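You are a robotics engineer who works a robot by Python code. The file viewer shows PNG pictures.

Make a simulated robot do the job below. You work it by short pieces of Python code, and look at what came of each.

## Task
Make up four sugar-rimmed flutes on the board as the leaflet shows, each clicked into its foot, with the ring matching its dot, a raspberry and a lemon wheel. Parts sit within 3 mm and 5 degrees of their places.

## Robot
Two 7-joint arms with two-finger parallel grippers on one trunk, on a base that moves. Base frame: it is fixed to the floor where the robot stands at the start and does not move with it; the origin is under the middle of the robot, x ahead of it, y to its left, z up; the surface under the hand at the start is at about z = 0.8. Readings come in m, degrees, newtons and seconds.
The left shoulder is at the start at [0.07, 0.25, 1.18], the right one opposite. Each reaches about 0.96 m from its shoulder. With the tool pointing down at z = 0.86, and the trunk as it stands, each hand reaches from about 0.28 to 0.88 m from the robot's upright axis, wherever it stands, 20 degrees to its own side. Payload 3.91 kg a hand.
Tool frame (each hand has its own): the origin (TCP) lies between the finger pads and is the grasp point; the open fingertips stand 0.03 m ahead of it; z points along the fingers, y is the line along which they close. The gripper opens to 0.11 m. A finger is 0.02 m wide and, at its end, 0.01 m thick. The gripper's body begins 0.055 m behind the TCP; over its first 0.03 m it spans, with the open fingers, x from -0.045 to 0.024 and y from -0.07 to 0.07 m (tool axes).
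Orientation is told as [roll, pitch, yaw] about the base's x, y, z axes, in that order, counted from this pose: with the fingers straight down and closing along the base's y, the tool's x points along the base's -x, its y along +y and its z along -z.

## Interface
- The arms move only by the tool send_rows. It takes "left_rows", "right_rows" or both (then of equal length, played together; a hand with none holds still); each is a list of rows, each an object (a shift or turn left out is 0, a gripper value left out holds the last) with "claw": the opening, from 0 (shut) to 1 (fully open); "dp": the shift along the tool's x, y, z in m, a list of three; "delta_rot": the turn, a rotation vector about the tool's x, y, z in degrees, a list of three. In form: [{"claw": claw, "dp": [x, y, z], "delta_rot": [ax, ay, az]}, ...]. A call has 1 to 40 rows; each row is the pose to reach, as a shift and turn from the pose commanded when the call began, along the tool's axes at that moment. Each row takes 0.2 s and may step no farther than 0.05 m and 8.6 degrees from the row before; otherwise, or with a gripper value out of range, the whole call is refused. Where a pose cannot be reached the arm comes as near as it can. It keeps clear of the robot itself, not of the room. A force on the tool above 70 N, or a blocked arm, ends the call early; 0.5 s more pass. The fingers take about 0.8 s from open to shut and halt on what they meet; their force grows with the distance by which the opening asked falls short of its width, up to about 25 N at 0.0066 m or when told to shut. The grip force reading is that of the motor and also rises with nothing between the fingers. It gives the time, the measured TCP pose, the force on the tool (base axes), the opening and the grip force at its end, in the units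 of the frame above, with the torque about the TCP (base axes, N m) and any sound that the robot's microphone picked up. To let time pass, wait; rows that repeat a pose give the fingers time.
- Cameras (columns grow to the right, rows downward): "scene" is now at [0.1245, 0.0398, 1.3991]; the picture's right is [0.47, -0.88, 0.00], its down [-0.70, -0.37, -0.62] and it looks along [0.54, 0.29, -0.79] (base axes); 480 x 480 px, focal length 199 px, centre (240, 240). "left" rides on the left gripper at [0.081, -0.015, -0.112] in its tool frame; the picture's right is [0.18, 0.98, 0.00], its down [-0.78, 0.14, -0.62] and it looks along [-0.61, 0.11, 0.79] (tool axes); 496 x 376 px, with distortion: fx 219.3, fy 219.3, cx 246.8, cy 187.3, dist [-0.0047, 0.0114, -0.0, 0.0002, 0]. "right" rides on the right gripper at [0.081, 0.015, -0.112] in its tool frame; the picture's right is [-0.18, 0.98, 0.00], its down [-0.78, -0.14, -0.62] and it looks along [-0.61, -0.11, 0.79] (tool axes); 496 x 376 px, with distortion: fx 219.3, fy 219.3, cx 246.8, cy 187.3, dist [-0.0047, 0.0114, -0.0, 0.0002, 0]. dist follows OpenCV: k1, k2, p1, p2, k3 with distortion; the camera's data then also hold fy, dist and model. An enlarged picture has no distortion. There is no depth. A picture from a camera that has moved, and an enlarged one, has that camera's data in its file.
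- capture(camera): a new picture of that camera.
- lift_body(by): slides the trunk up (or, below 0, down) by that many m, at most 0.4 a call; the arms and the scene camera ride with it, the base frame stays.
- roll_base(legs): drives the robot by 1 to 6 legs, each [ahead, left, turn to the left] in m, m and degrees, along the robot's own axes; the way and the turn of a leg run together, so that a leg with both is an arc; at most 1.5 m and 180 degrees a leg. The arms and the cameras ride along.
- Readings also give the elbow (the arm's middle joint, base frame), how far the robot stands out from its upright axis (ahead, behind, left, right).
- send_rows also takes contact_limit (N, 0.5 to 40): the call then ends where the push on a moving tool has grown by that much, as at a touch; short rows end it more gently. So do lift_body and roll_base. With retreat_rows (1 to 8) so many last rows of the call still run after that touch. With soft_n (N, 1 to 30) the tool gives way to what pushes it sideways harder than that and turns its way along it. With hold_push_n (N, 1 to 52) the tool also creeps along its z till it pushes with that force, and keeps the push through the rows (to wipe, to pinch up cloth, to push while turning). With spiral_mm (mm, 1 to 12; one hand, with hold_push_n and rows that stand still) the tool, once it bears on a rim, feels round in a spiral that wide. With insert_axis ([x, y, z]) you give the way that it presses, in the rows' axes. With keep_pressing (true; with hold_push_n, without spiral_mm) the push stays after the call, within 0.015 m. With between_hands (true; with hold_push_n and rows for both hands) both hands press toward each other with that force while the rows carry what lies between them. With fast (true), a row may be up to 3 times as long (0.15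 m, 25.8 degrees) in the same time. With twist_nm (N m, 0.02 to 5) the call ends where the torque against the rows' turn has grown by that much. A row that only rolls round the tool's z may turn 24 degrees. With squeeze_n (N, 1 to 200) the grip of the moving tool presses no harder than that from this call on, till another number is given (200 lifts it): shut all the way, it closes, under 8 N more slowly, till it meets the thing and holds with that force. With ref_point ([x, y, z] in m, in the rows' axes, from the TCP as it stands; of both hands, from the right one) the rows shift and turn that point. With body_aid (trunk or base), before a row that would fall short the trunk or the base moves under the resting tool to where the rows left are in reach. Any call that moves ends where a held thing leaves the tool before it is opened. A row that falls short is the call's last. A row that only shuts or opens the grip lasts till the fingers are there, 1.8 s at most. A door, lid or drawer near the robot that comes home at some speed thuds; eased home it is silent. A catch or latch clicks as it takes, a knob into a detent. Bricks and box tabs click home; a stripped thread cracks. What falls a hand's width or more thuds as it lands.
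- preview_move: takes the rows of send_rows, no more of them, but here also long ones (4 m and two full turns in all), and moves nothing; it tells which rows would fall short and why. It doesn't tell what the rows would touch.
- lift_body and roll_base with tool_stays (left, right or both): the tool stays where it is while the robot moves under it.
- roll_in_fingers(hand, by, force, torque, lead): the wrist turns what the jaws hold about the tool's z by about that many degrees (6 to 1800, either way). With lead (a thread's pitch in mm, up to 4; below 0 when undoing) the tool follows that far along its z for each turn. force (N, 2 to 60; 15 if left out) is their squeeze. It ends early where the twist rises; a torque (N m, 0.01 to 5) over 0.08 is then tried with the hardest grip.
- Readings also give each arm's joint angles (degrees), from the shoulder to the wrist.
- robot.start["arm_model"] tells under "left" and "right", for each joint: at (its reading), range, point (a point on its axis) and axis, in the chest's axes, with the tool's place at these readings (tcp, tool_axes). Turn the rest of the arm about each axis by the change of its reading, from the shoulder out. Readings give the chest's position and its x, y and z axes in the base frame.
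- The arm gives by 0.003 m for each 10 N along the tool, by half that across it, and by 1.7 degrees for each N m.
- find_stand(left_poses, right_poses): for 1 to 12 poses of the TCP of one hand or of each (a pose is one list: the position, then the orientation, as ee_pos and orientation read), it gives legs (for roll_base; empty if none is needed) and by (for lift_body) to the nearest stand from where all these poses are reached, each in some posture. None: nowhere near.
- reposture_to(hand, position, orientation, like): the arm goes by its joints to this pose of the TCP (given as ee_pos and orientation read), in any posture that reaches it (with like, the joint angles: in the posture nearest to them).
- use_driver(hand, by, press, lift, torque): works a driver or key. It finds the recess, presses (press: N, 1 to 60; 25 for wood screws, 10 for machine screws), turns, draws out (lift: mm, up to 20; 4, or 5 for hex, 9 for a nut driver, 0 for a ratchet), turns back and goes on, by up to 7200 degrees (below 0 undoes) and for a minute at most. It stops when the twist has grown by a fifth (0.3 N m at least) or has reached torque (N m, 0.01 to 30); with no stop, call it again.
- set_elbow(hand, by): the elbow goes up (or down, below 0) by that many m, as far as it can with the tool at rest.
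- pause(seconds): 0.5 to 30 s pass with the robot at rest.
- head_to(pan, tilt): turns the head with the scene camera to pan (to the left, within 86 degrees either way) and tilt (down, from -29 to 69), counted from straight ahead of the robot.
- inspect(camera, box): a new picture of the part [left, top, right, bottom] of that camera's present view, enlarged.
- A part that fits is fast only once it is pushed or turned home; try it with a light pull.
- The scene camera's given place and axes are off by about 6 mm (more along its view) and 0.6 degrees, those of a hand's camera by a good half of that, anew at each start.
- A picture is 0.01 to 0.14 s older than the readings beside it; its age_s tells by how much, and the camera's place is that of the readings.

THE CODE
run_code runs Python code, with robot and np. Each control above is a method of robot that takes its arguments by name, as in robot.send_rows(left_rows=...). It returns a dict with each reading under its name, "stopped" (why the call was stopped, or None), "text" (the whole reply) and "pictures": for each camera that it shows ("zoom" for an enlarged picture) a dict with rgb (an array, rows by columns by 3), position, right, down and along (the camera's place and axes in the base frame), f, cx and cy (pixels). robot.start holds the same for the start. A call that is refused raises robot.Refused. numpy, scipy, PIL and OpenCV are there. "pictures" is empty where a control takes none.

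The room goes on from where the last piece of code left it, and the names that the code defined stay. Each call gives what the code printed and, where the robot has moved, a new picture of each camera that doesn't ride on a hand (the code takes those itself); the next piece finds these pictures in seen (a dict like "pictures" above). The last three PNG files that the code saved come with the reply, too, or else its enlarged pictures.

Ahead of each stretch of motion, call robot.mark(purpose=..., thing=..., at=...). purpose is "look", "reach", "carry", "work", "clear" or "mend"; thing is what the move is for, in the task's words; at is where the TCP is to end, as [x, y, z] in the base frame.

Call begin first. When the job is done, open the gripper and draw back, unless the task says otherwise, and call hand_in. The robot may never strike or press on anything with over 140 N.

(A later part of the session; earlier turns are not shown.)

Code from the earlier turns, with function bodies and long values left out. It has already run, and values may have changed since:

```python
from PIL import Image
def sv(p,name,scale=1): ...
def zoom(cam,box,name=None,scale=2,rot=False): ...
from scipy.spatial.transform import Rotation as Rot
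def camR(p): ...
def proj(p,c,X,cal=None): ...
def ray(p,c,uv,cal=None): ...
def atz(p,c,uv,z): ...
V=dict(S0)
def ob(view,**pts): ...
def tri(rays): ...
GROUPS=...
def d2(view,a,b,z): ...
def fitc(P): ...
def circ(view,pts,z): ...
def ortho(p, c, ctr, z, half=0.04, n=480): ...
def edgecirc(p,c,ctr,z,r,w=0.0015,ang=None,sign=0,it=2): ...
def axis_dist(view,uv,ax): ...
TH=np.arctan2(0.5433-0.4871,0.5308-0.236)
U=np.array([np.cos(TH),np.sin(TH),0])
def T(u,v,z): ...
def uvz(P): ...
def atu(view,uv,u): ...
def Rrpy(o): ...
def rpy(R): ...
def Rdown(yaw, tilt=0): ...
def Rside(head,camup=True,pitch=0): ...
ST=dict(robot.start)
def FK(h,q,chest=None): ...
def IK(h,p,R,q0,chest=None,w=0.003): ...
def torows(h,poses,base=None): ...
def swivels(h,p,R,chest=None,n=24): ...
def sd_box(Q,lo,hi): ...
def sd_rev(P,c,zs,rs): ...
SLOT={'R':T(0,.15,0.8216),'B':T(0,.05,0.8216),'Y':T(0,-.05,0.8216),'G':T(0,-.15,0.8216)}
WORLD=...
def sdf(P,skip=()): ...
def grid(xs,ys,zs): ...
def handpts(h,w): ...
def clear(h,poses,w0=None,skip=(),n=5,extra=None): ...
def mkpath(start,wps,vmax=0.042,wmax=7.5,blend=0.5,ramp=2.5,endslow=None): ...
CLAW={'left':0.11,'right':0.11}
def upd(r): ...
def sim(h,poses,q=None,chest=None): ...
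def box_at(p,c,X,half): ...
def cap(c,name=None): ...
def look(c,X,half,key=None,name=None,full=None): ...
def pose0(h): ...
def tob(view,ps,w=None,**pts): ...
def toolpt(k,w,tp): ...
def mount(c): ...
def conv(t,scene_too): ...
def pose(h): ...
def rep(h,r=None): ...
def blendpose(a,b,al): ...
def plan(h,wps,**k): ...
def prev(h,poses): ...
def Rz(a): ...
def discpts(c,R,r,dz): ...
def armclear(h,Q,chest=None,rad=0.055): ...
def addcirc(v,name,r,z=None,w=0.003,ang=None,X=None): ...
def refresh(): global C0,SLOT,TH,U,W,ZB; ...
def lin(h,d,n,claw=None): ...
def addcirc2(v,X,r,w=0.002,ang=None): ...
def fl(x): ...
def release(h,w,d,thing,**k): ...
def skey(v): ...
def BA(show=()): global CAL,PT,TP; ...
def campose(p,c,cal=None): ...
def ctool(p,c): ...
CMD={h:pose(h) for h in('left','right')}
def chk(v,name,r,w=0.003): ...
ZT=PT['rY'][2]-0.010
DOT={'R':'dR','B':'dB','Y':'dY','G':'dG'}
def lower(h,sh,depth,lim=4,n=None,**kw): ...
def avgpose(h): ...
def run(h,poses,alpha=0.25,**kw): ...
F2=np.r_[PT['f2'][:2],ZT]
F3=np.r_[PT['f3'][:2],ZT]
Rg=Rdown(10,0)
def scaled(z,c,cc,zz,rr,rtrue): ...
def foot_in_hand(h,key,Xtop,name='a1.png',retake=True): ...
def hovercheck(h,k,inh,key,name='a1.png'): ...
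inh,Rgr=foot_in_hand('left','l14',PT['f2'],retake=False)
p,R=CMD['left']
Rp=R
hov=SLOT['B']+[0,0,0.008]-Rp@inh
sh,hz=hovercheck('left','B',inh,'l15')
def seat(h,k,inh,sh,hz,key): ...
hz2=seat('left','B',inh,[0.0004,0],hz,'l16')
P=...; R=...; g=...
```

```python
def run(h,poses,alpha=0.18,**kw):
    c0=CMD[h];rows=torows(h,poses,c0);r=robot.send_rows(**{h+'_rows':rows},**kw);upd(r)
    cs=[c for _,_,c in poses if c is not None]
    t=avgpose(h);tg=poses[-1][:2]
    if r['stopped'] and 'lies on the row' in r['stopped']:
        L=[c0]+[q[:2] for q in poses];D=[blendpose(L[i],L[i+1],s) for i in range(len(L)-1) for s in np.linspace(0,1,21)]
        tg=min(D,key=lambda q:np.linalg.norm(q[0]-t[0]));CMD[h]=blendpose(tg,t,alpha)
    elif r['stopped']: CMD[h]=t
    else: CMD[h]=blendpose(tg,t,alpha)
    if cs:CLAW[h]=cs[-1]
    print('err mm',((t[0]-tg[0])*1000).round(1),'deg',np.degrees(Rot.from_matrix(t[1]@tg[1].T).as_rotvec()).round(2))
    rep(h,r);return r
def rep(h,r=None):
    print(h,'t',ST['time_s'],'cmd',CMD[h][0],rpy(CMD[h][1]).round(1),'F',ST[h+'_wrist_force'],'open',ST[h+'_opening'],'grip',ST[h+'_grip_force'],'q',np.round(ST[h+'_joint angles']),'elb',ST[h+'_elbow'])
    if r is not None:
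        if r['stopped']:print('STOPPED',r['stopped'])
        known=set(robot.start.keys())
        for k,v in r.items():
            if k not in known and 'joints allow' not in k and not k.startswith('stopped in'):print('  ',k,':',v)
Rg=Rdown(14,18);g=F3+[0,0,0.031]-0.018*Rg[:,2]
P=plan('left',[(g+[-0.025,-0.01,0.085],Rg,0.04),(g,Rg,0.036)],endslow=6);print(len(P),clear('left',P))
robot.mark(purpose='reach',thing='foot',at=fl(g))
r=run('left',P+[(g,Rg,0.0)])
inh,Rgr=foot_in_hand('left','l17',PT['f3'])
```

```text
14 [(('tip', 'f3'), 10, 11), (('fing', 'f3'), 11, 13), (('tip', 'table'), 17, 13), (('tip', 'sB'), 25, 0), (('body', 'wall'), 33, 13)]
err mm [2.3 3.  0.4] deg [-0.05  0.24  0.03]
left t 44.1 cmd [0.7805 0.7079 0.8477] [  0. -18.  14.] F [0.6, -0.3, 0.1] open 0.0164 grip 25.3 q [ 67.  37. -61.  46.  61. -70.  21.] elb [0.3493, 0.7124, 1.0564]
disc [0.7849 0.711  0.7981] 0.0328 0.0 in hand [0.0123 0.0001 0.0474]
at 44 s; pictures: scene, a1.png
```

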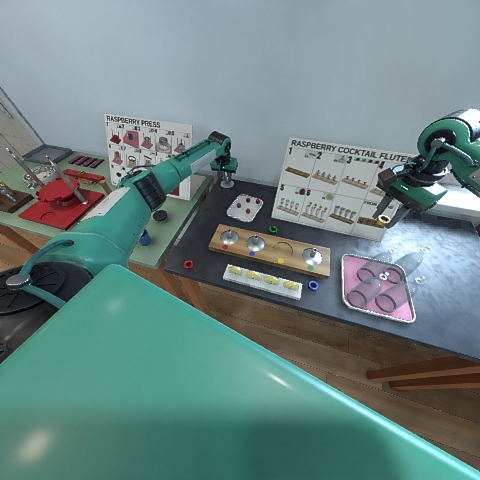

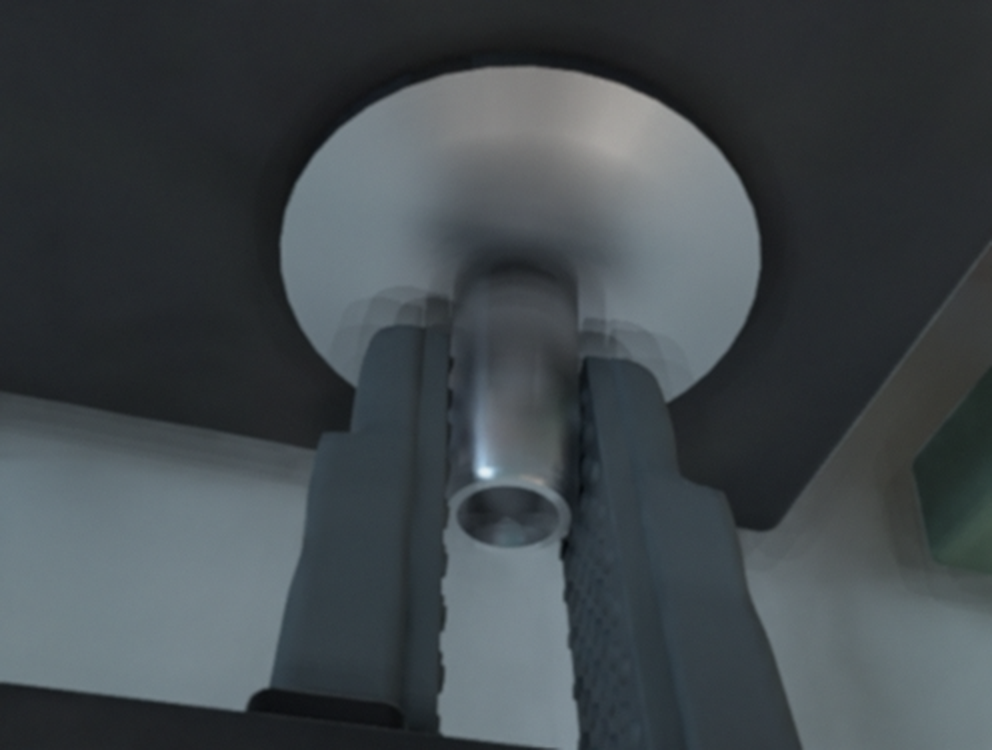

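```python
CMD['left']=blendpose(CMD['left'],avgpose('left'),0.6)
del WORLD['f3'];p,R=CMD['left']
Rp=Rz(-8)@R;hov=SLOT['Y']+[0,0,0.008]-Rp@inh
P=plan('left',[(p+[-0.02,-0.008,0.075],R,None),(hov+[0.055,0.05,0.065],Rp,None),(hov+[0.005,0.003,0.03],Rp,None),(hov,Rp,None)],endslow=6)
print(len(P),clear('left',P,extra=discpts(inh,R,0.033,[0]),skip=('table',)),prev('left',P))
robot.mark(purpose='carry',thing='foot to the yellow place on the board',at=fl(hov-[0,0,0.013]))
r=run('left',P)
sh,hz=hovercheck('left','Y',inh,'l18')
```

```text
17 [(('held', 'board'), 9, 16), (('tip', 'board'), 26, 16), (('held', 'wall'), 29, 0), (('body', 'wall'), 34, 0), (('held', 'sB'), 37, 16)] every row is in reach
err mm [ 1.1 -2.3 -0.9] deg [ 0.25 -0.04  0.04]
left t 47.9 cmd [0.5211 0.3293 0.8791] [  0.1 -17.8   6. ] F [-0.2, 0.5, -0.7] open 0.0164 grip 25.2 q [ 59.  30. -72. 112.  47. -98.  79.] elb [0.3506, 0.6677, 1.0007]
dot [0.4774 0.3224 0.8216] 0.04 target [0.5247 0.3314] slot [0.5237 0.3302 0.8224] recess (array([0.5245, 0.3313]), np.float64(0.03395353133574468), np.float64(5.348010187244824e-05), 37) 
foot [0.5255 0.3287 0.8289] disc (array([0.5255, 0.3287]), np.float64(0.033179501633569565), np.float64(0.00015180047301373425), 74) shift mm [-0.8   2.72] by CMD [-0.2   0.37 -7.84]
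at 48 s; pictures: scene, a1.png
```

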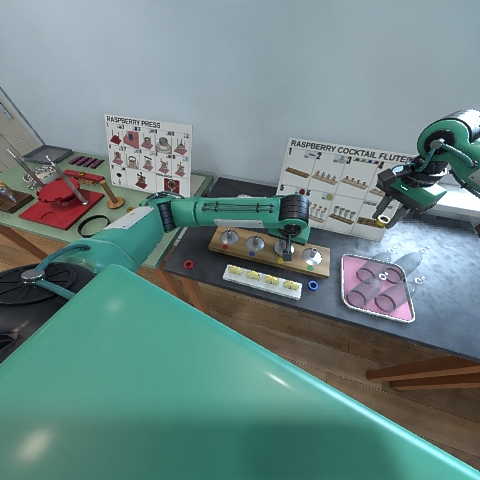

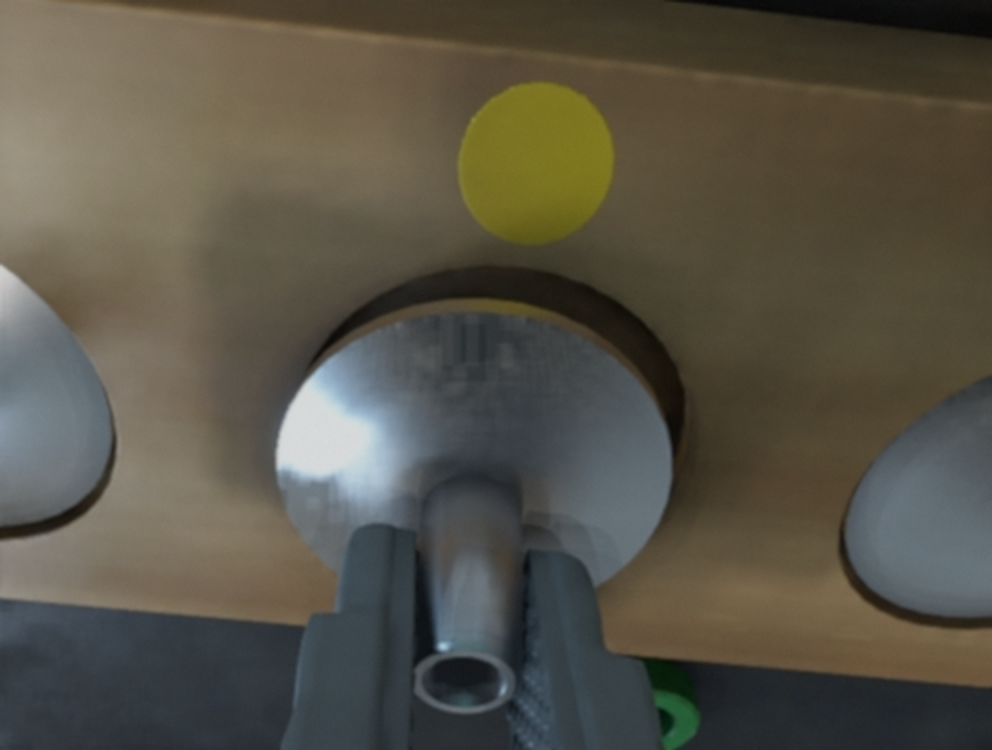

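```python
r=run('left',lin('left',np.r_[sh,-0.004],2))
sh,hz=hovercheck('left','Y',inh,'l19')
if np.linalg.norm(sh)<0.0016:
    hz2=seat('left','Y',inh,sh*0.8,hz,'l20')
```

```text
err mm [-1.7 -2.7 -0.1] deg [ 0.13 -0.1   0.06]
left t 48.6 cmd [0.52   0.3316 0.8751] [  0.1 -17.9   6. ] F [0.7, 0.3, -1.2] open 0.0164 grip 24.6 q [ 58.  30. -72. 113.  47. -98.  79.] elb [0.3468, 0.6732, 0.9971]
dot [0.4754 0.3206 0.821 ] 0.03 target [0.5228 0.3296] slot [0.5237 0.3302 0.8224] recess (array([0.5241, 0.3294]), np.float64(0.03487658503660994), np.float64(0.0001989858197737268), 28) 
foot [0.5208 0.3298 0.8244] disc (array([0.5208, 0.3298]), np.float64(0.03317977942599106), np.float64(0.00011025150128842345), 74) shift mm [ 1.94 -0.18] by CMD [ 0.88 -1.88 -3.82]
at 49 s; pictures: scene, a1.png
```

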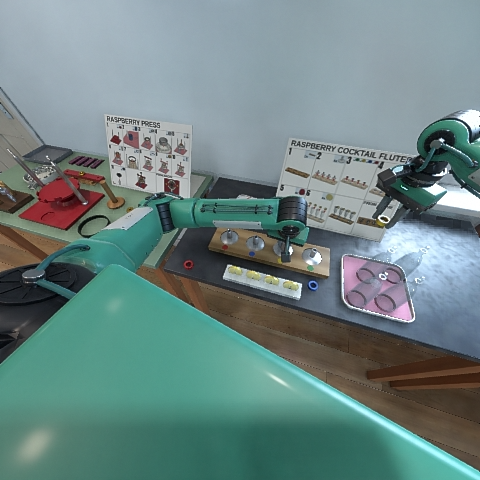

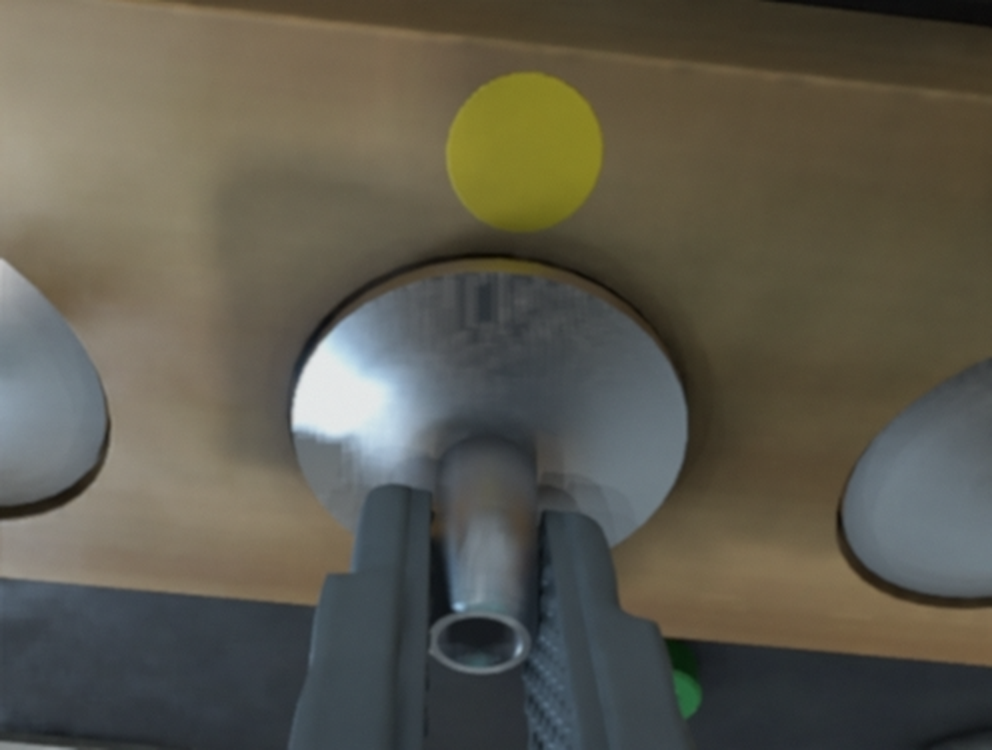

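```python
sh,hz=hovercheck('left','Y',inh,'l19')
hz2=seat('left','Y',inh,sh*0.75,hz,'l20')
```

```text
dot [0.4754 0.3206 0.821 ] 0.05 target [0.5227 0.3296] slot [0.5237 0.3302 0.8224] recess (array([0.5242, 0.3295]), np.float64(0.03498252500990414), np.float64(0.00019772772808940978), 29) 
foot [0.5208 0.3298 0.8244] disc (array([0.5208, 0.3298]), np.float64(0.03318171913035847), np.float64(9.89602868475919e-05), 74) shift mm [ 1.91 -0.19] by CMD [ 0.88 -1.88 -3.82]
err mm [ 0.3 -1.9 -0.1] deg [ 0.1  -0.08  0.02]
left t 50.0 cmd [0.5214 0.3311 0.8664] [  0.1 -17.9   6. ] F [-0.3, 0.3, 0.2] open 0.0164 grip 24.2 q [ 58.  30. -72. 112.  46. -97.  78.] elb [0.3454, 0.6711, 0.9936]
STOPPED stopped in row 4 (left hand): the force on the tool changed by as much as was asked; the commanded pose now lies on the row's line, as far along as the tool got
dot [0.4768 0.3215 0.8212] 0.02 target [0.5241 0.3305] slot [0.5237 0.3302 0.8224] recess (array([0.5226, 0.3303]), np.float64(0.03270934836353364), np.float64(0.00022583187623958045), 35) 
foot [0.5249 0.3306 0.8164] disc (array([0.5246, 0.3306]), np.float64(0.03321037106643158), np.float64(0.00018731545519475845), 74) shift mm [-0.79 -0.07] by CMD [-0.61 -1.42  4.86]
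height of foot bottom over board -0.004857380278978862
at 50 s; pictures: scene, a1.png
```

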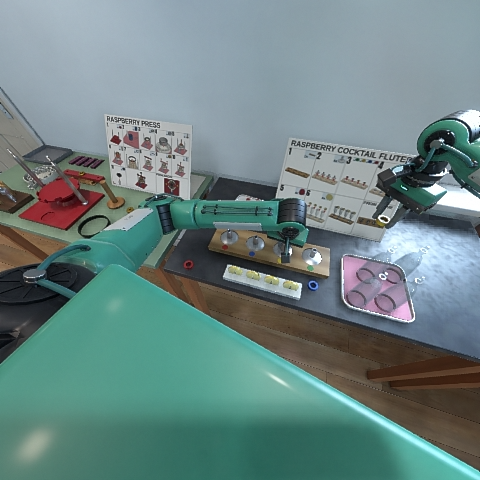

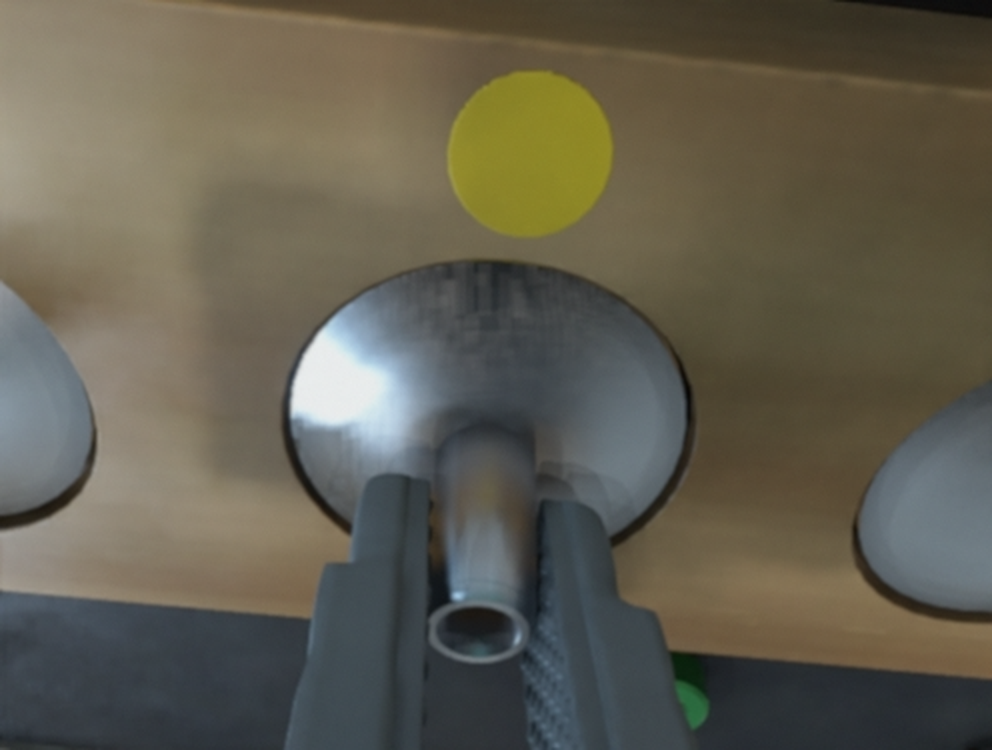

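```python
r=release('left',0.034,np.array([0,0,0.055]),'foot');WORLD['sY']=('foot',np.r_[SLOT['Y'][:2],ZB-0.005])
Rg=Rdown(10,0);g=np.r_[PT['rR'][:2],ZT+0.0328]
P=plan('left',[(g+[0.015,-0.02,0.10],Rg,0.046),(g,Rg,0.046)],endslow=7);Q,E=sim('left',P)
print(len(P),clear('left',P),Q[-1].round(),armclear('left',Q),prev('left',P))
```

```text
err mm [ 0.7 -2.4 -2.4] deg [0.12 0.   0.07]
left t 51.9 cmd [0.5216 0.3306 0.921 ] [  0.1 -17.9   6. ] F [1.3, -0.3, -0.3] open 0.0345 grip 0.0 q [  61.   30.  -68.  114.   51. -102.   78.] elb [0.3585, 0.6678, 1.0092]
14 [(('tip', 'table'), 3, 13), (('tip', 'sY'), 29, 0), (('fing', 'table'), 30, 13), (('tip', 'sB'), 37, 2), (('fing', 'sY'), 55, 0)] [ 38.  81. -65. 133.  66. -76.  64.] (np.float64(0.151), 'sR', 0) every row is in reach
at 52 s; pictures: scene
```

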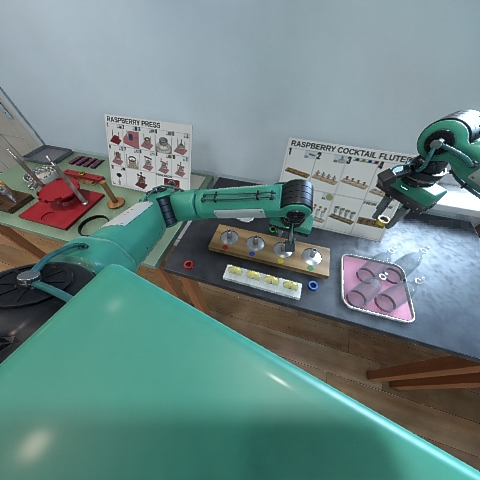

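```python
def ring_meas(h,X,key,name='a1.png'):
    c=h[0];z=look(c,X,55,key,name);p,R=ctool(z,c);t,_=campose(z,c)
    a0=np.degrees(np.arctan2(X[1]-t[1],X[0]-t[0]))
    cc,rr,sd,n=edgecirc(z,c,X,X[2]-0.0007,0.015,w=0.0035,ang=a0+np.arange(-75,76,3),it=2)
    cc,rr,sd,n=edgecirc(z,c,cc,X[2]-0.0007,rr,w=0.001,ang=a0+np.arange(-75,76,3),it=2)
    ci=edgecirc(z,c,cc,X[2]-0.0007,0.009,w=0.0012,ang=a0+180+np.arange(-60,61,4),it=2)
    print('ring',cc,round(rr,5),round(sd*1000,2),n,'inner',ci,'in tool',R.T@(np.r_[cc,X[2]]-p));return np.r_[cc,X[2]],p,R,rr
P=plan('left',[(g+[0.015,-0.02,0.10],Rg,0.046),(g+[0,0,0.016],Rg,0.046)],endslow=4)
robot.mark(purpose='reach',thing='red ring',at=fl(g))
r=run('left',P)
X,p,R,rr=ring_meas('left',PT['rR'],'l21');print(PT['rR'],p,ST['left_ee_pos'])
ps=cap('s');look('s',T(0,0.1,ZB),42,'s21','a2.png',ps);look('s',T(0,-0.1,ZB),42,'s22','a3.png',ps)
```

```text
err mm [ 0.5 -3.4  1.9] deg [ 0.17  0.15 -0.01]
left t 55.3 cmd [0.3266 0.598  0.8487] [ 0.  0. 10.] F [0.1, 0.6, -0.3] open 0.0454 grip 0.0 q [ 37.  81. -61. 135.  68. -79.  65.] elb [0.0997, 0.88, 1.1188]
ring [0.3268 0.5991] 0.01545 0.12 51 inner (array([0.3266, 0.5991]), np.float64(0.00912588806512163), np.float64(3.595450550588638e-05), 31) in tool [-0.      0.0033  0.0404]
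[0.3265 0.5986 0.8095] [0.3274 0.5957 0.8499] [0.3266, 0.5946, 0.8507]
at 55 s; pictures: scene, a1.png, a2.png, a3.png
```

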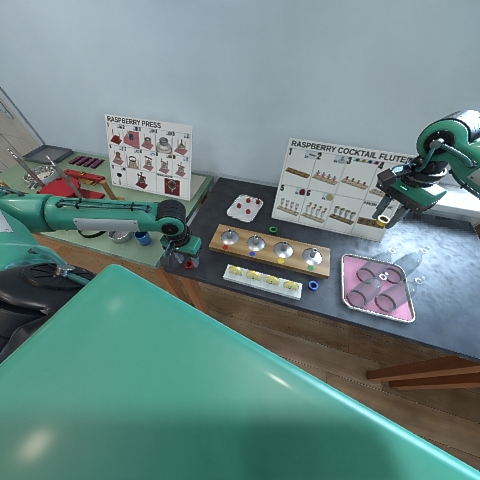

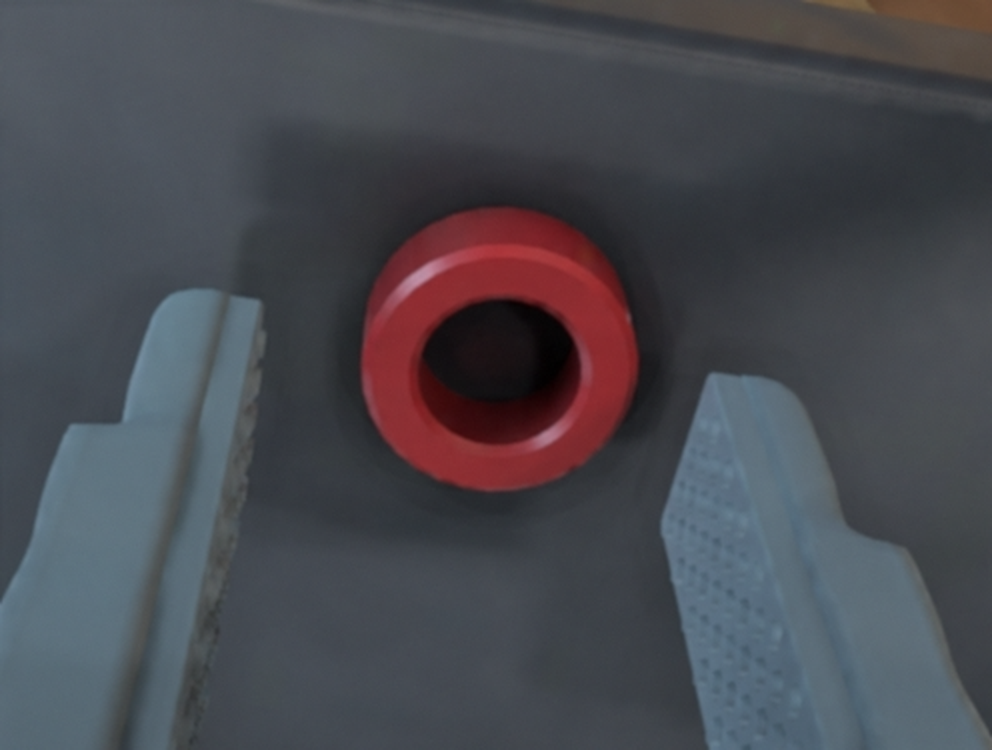

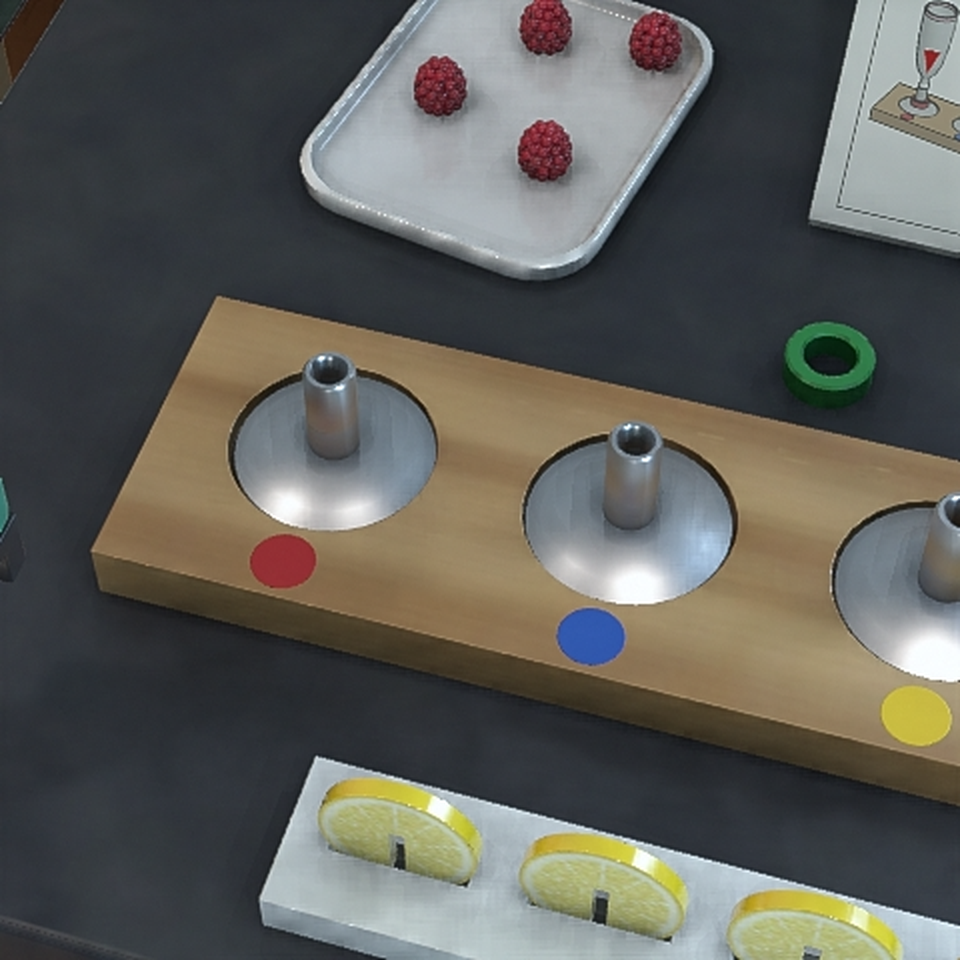

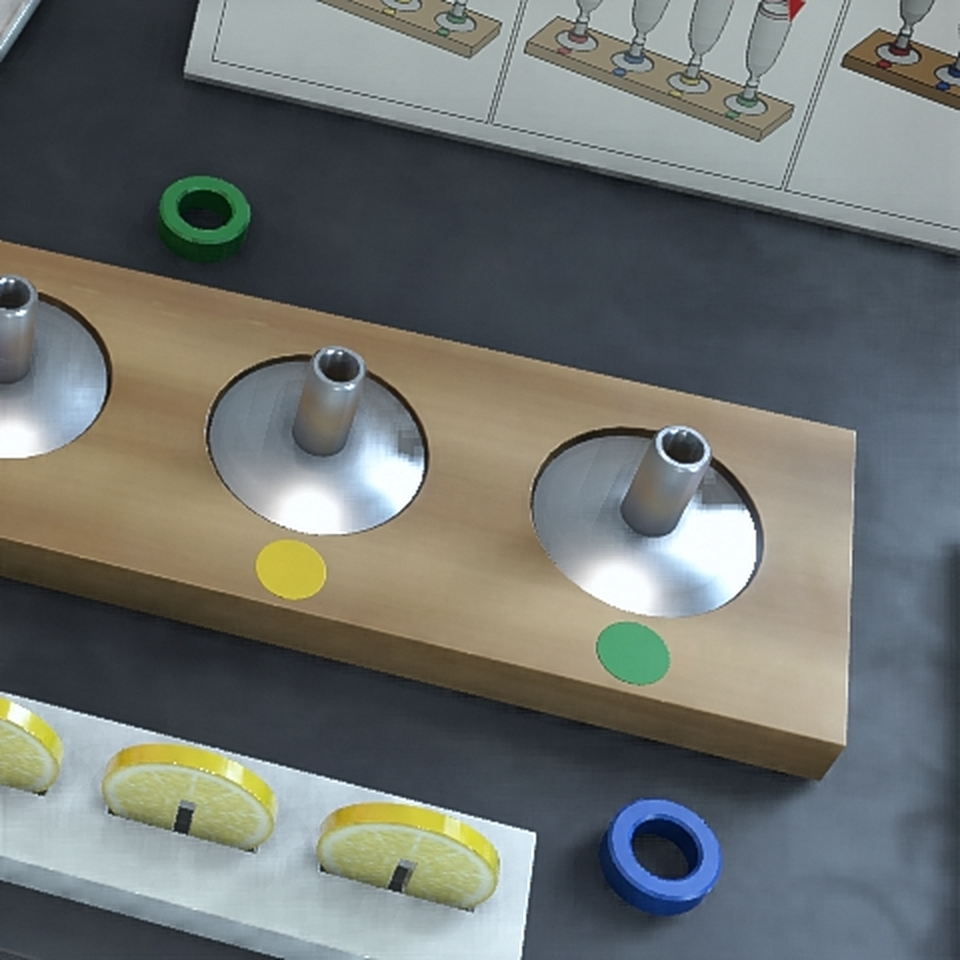

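```python
ZS=ZB-0.0048+0.044;STEM={}
for k,v,uv in(('R','s21',(329,370)),('B','s21',(635,441)),('Y','s22',(339,365)),('G','s22',(684,448))):
    d=edgecirc(V[v],'s',PT[DOT[k]],ZB,0.0104,w=0.002,it=3)[0];s=atz(V[v],'s',np.array(uv)/2,ZS)
    off=s[:2]-(d+0.0482*U[:2]);STEM[k]=np.r_[SLOT[k][:2]+off,ZS];print(k,(off*1000).round(2),((d-PT[DOT[k]][:2])*1000).round(2))
_run=run
def run(h,poses,alpha=0.35,**kw): return _run(h,poses,alpha=alpha,**kw)
def grab_ring(h,X,p,R):
    d=X-p+[0,0,0.0225];print('move',d)
    CMD[h]=blendpose(CMD[h],avgpose(h),0.4);c,Rc=CMD[h]
    P=mkpath((c,Rc,CLAW[h]),[(c+d,Rc,0.042)],vmax=0.012,ramp=1,endslow=1.5)
    return run(h,P+[(c+d,Rc,0.0)],squeeze_n=15)
r=grab_ring('left',X,p,R)
X,p,R,rr=ring_meas('left',np.r_[pose('left')[0][:2],PT['rR'][2]],'l22')
```

```text
R [-0.2  -1.17] [-0.25  0.15]
B [-1.02 -0.09] [-0.25  0.16]
Y [0.45 0.15] [-0.16  0.15]
G [-1.01 -0.43] [-0.4   0.24]
move [-0.0007  0.0034 -0.0178]
err mm [-0.   0.4  0.3] deg [-0.07 -0.09 -0.1 ]
left t 57.0 cmd [0.3261 0.6004 0.8316] [ 0.1  0.  10. ] F [-0.8, -0.2, 0.3] open 0.0301 grip 12.9 q [ 35.  81. -62. 134.  65. -76.  64.] elb [0.0973, 0.8793, 1.1163]
ring [0.3258 0.6004] 0.01553 0.25 49 inner (array([0.3256, 0.6004]), np.float64(0.009097841491901446), np.float64(0.0001208499775406049), 31) in tool [0.0005 0.0001 0.0216]
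at 57 s; pictures: scene, a1.png
```

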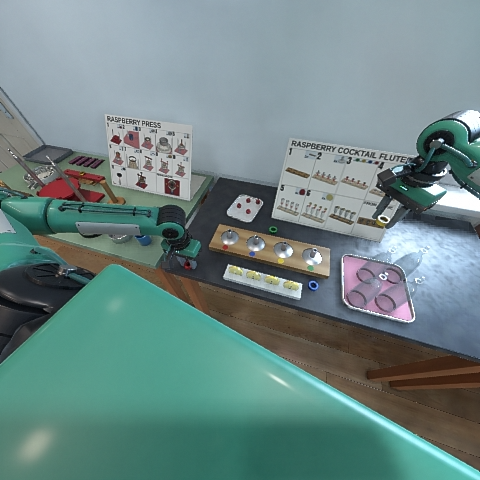

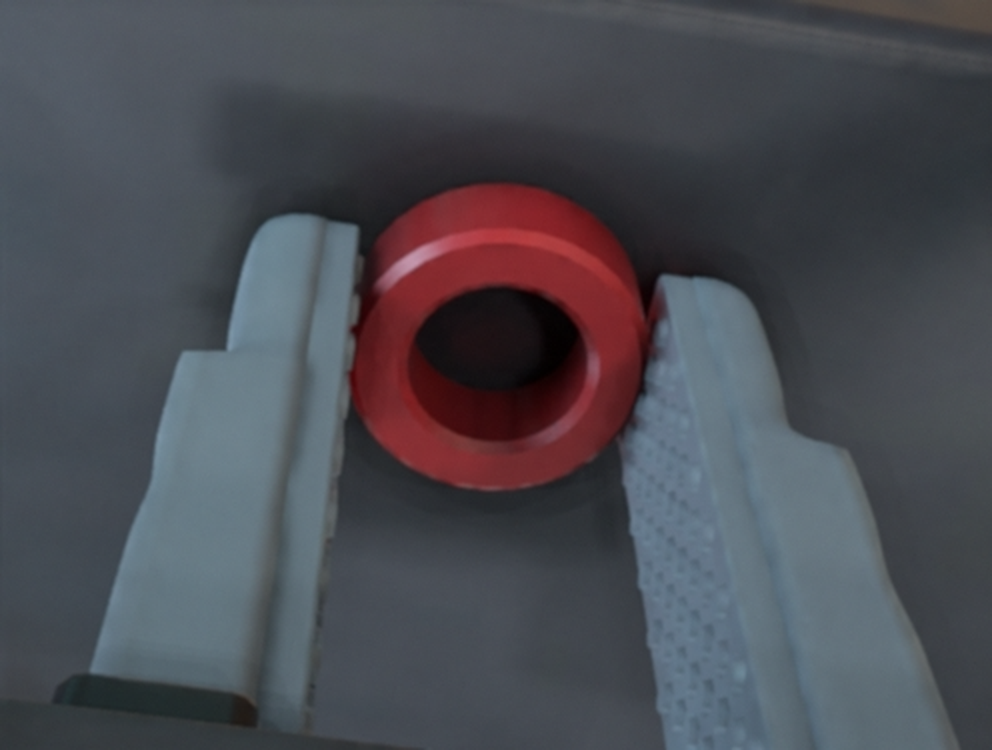

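```python
def stemcheck(h,k,inh,key,name='a1.png'):
    # inh: point in tool frame that must lie on the stem axis
    c=h[0];z=look(c,SLOT[k]-0.015*U+[0,0,0.015],85,key,name);t,_=campose(z,c)
    d,rr,sd,n=edgecirc(z,c,PT[DOT[k]],ZB,0.0104,w=0.003,it=4)
    D=scaled(z,c,d,ZB,rr,0.01045);tgt=D[:2]+0.0482*U[:2]+(STEM[k]-SLOT[k])[:2]
    p,R=pose(h);fb=p+R@inh
    print('dot',D,round(rr,5),round(sd*1000,2),n,'target',tgt,'stem',STEM[k],'part',fb,'shift mm',((tgt-fb[:2])*1000).round(2),'gap',round((fb[2]-(D[2]+ZS-ZB))*1000,1))
    return tgt-fb[:2],fb[2]-(D[2]+ZS-ZB)
inh=R.T@(X-p)+[0,0,0.010];print(inh)
p,R=CMD['left'];hov=STEM['R']+[0,0,0.006]-R@inh
P=plan('left',[(p+[0.01,0,0.095],R,None),(hov+[0,0,0.022],R,None),(hov,R,None)],endslow=5);print(len(P),clear('left',P,skip=('table',)))
robot.mark(purpose='carry',thing='red ring onto the stem at the red dot',at=fl(hov-[0,0,0.043]))
r=run('left',P)
sh,gap=stemcheck('left','R',inh,'l23')
z=look('s',STEM['R'],30,'s23','a2.png')
```

```text
[0.0005 0.0001 0.0316]
10 [(('tip', 'sR'), 8, 9), (('fing', 'sR'), 35, 9), (('tip', 'board'), 48, 9), (('fing', 'board'), 75, 9), (('tip', 'sB'), 75, 9)]
err mm [-1.6  0.1 -1.5] deg [-0.08 -0.05 -0.12]
left t 59.4 cmd [0.4859 0.5254 0.8987] [0.  0.  9.9] F [0.4, 0.1, 0.1] open 0.03 grip 14.0 q [ 54.  56. -59. 115.  72. -98.  63.] elb [0.243, 0.8061, 1.0458]
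dot [0.438  0.5182 0.8218] 0.01042 0.0 88 target [0.4852 0.526 ] stem [0.486  0.5254 0.8616] part [0.4842 0.5254 0.8663] shift mm [1.01 0.6 ] gap 5.3
at 59 s; pictures: scene, a1.png, a2.png
```

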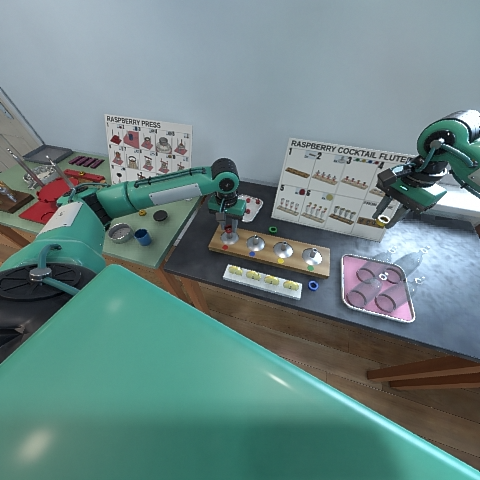

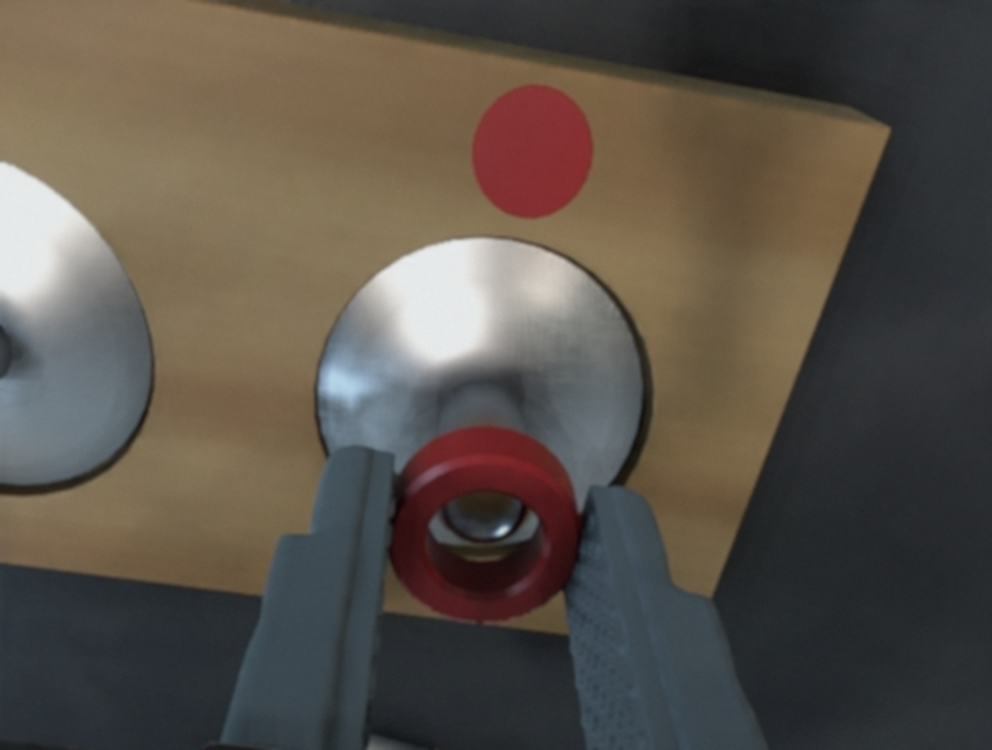

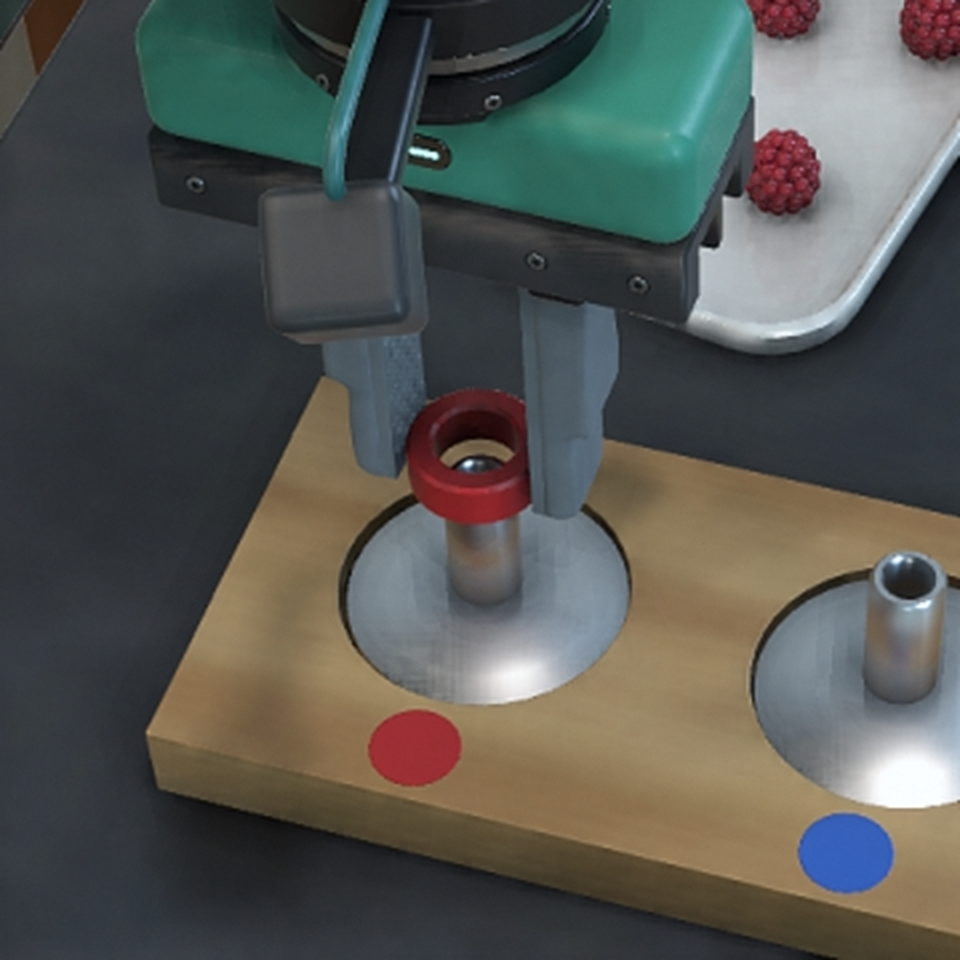

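```python
r=lower('left',sh*0.8,gap+0.042,lim=5,n=10)
sh,gap=stemcheck('left','R',inh,'l24')
z=look('s',STEM['R'],30,'s24','a2.png')
```

```text
err mm [-1.6 -0.2 -0.3] deg [-0.03  0.04 -0.07]
left t 60.5 cmd [0.4858 0.5256 0.8948] [0.  0.  9.9] F [-0.2, 0.8, -0.7] open 0.03 grip 13.6 q [ 54.  56. -59. 115.  72. -97.  63.] elb [0.2414, 0.8076, 1.0461]
STOPPED stopped in row 3 (left hand): the force on the tool changed by as much as was asked; the commanded pose now lies on the row's line, as far along as the tool got
dot [0.4378 0.5168 0.8224] 0.01045 0.02 88 target [0.4849 0.5247] stem [0.486  0.5254 0.8616] part [0.484  0.5253 0.8628] shift mm [ 0.92 -0.59] gap 1.2
at 60 s; pictures: scene, a1.png, a2.png
```

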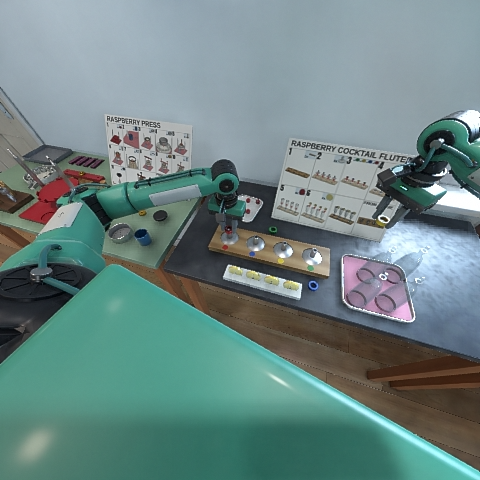

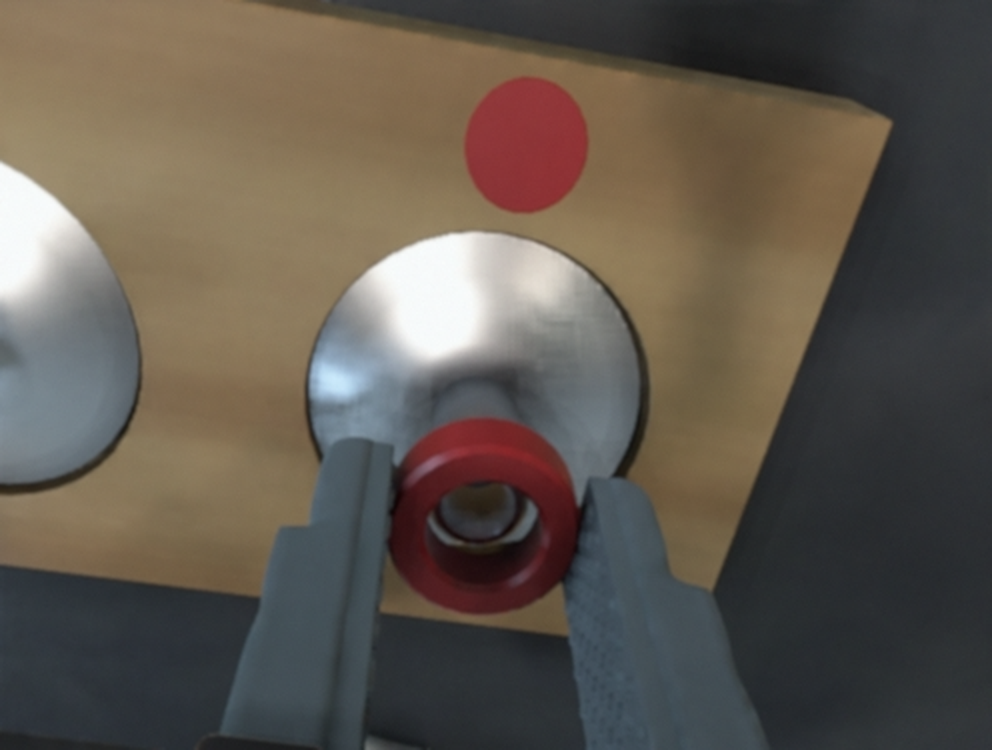

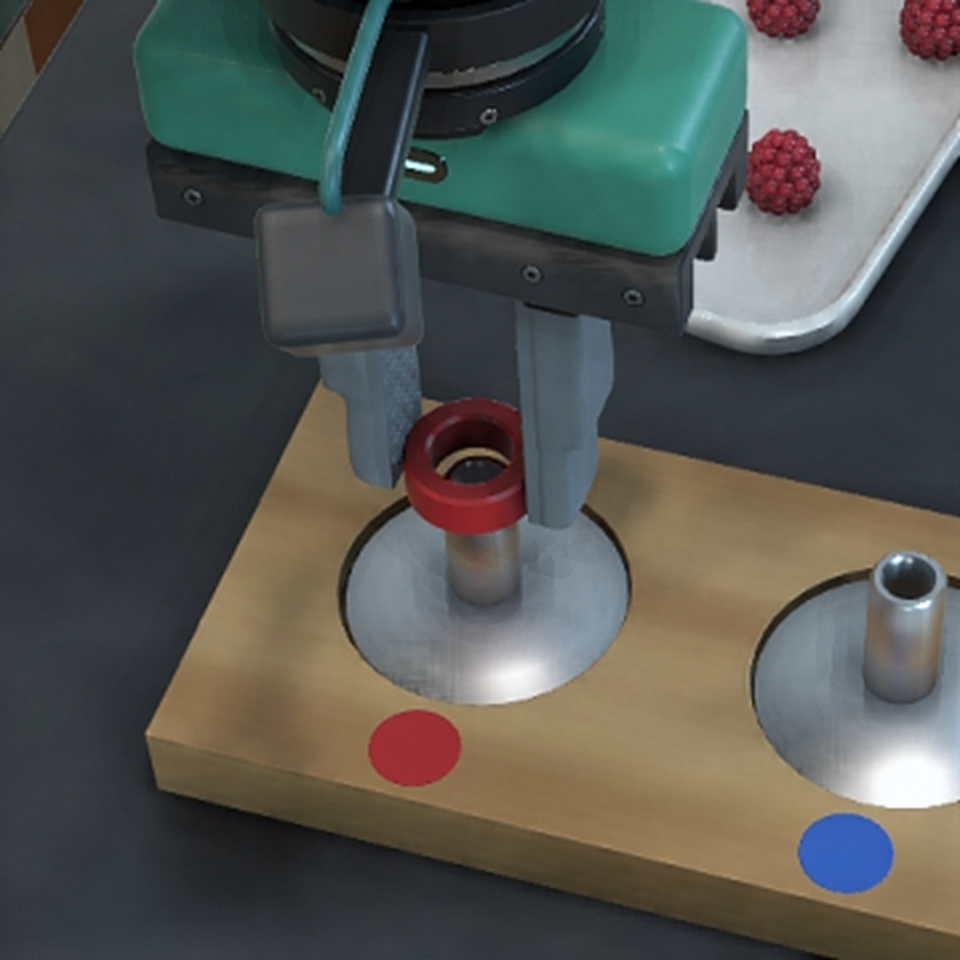

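```python
from PIL import ImageDraw
def overlay(z,c,curves,name,scale=2):
    im=Image.fromarray(np.asarray(z['rgb']).astype('uint8'));im=im.resize((im.width*scale,im.height*scale),Image.LANCZOS);d=ImageDraw.Draw(im)
    for X,col in curves:
        for u,v in proj(z,c,X)*scale:d.ellipse([u-1,v-1,u+1,v+1],fill=col)
    im.save(name)
def cir(c,r,n=48,ax=None):
    a=np.linspace(0,2*np.pi,n,endpoint=False);Q=np.c_[r*np.cos(a),r*np.sin(a),0*a]
    if ax is not None:
        ax=np.array(ax)/np.linalg.norm(ax);e1=np.cross(ax,[0.3,1,0.1]);e1/=np.linalg.norm(e1);Q=Q@np.array([e1,np.cross(ax,e1),ax])
    return np.array(c)+Q
p,R=pose('left');rb=p+R@inh;st=np.r_[rb[:2]+sh,rb[2]-gap]
z=look('l',rb,32,'l25');overlay(z,'l',[(cir(rb+[0,0,.0093],.0153),'cyan'),(cir(rb+[0,0,.0093],.009),'cyan'),(cir(rb+[0,0,.0007],.009),'lime'),(cir(rb+[0,0,.0007],.0153),'lime'),(cir(st,.008),'yellow'),(cir(st,.0058),'yellow')],'a1.png')
z=look('s',rb,12,'s25');st2=STEM['R']+[-.00025,.00015,0];rb2=st2-np.r_[sh,-gap];overlay(z,'s',[(cir(rb2+[0,0,.0093],.0153),'cyan'),(cir(rb2+[0,0,.0093],.009),'cyan'),(cir(rb2+[0,0,.0007],.009),'lime'),(cir(rb2+[0,0,.0007],.0153),'lime'),(cir(st2,.008),'yellow')],'a2.png')
```

```text
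at 60 s; pictures: a1.png, a2.png
```

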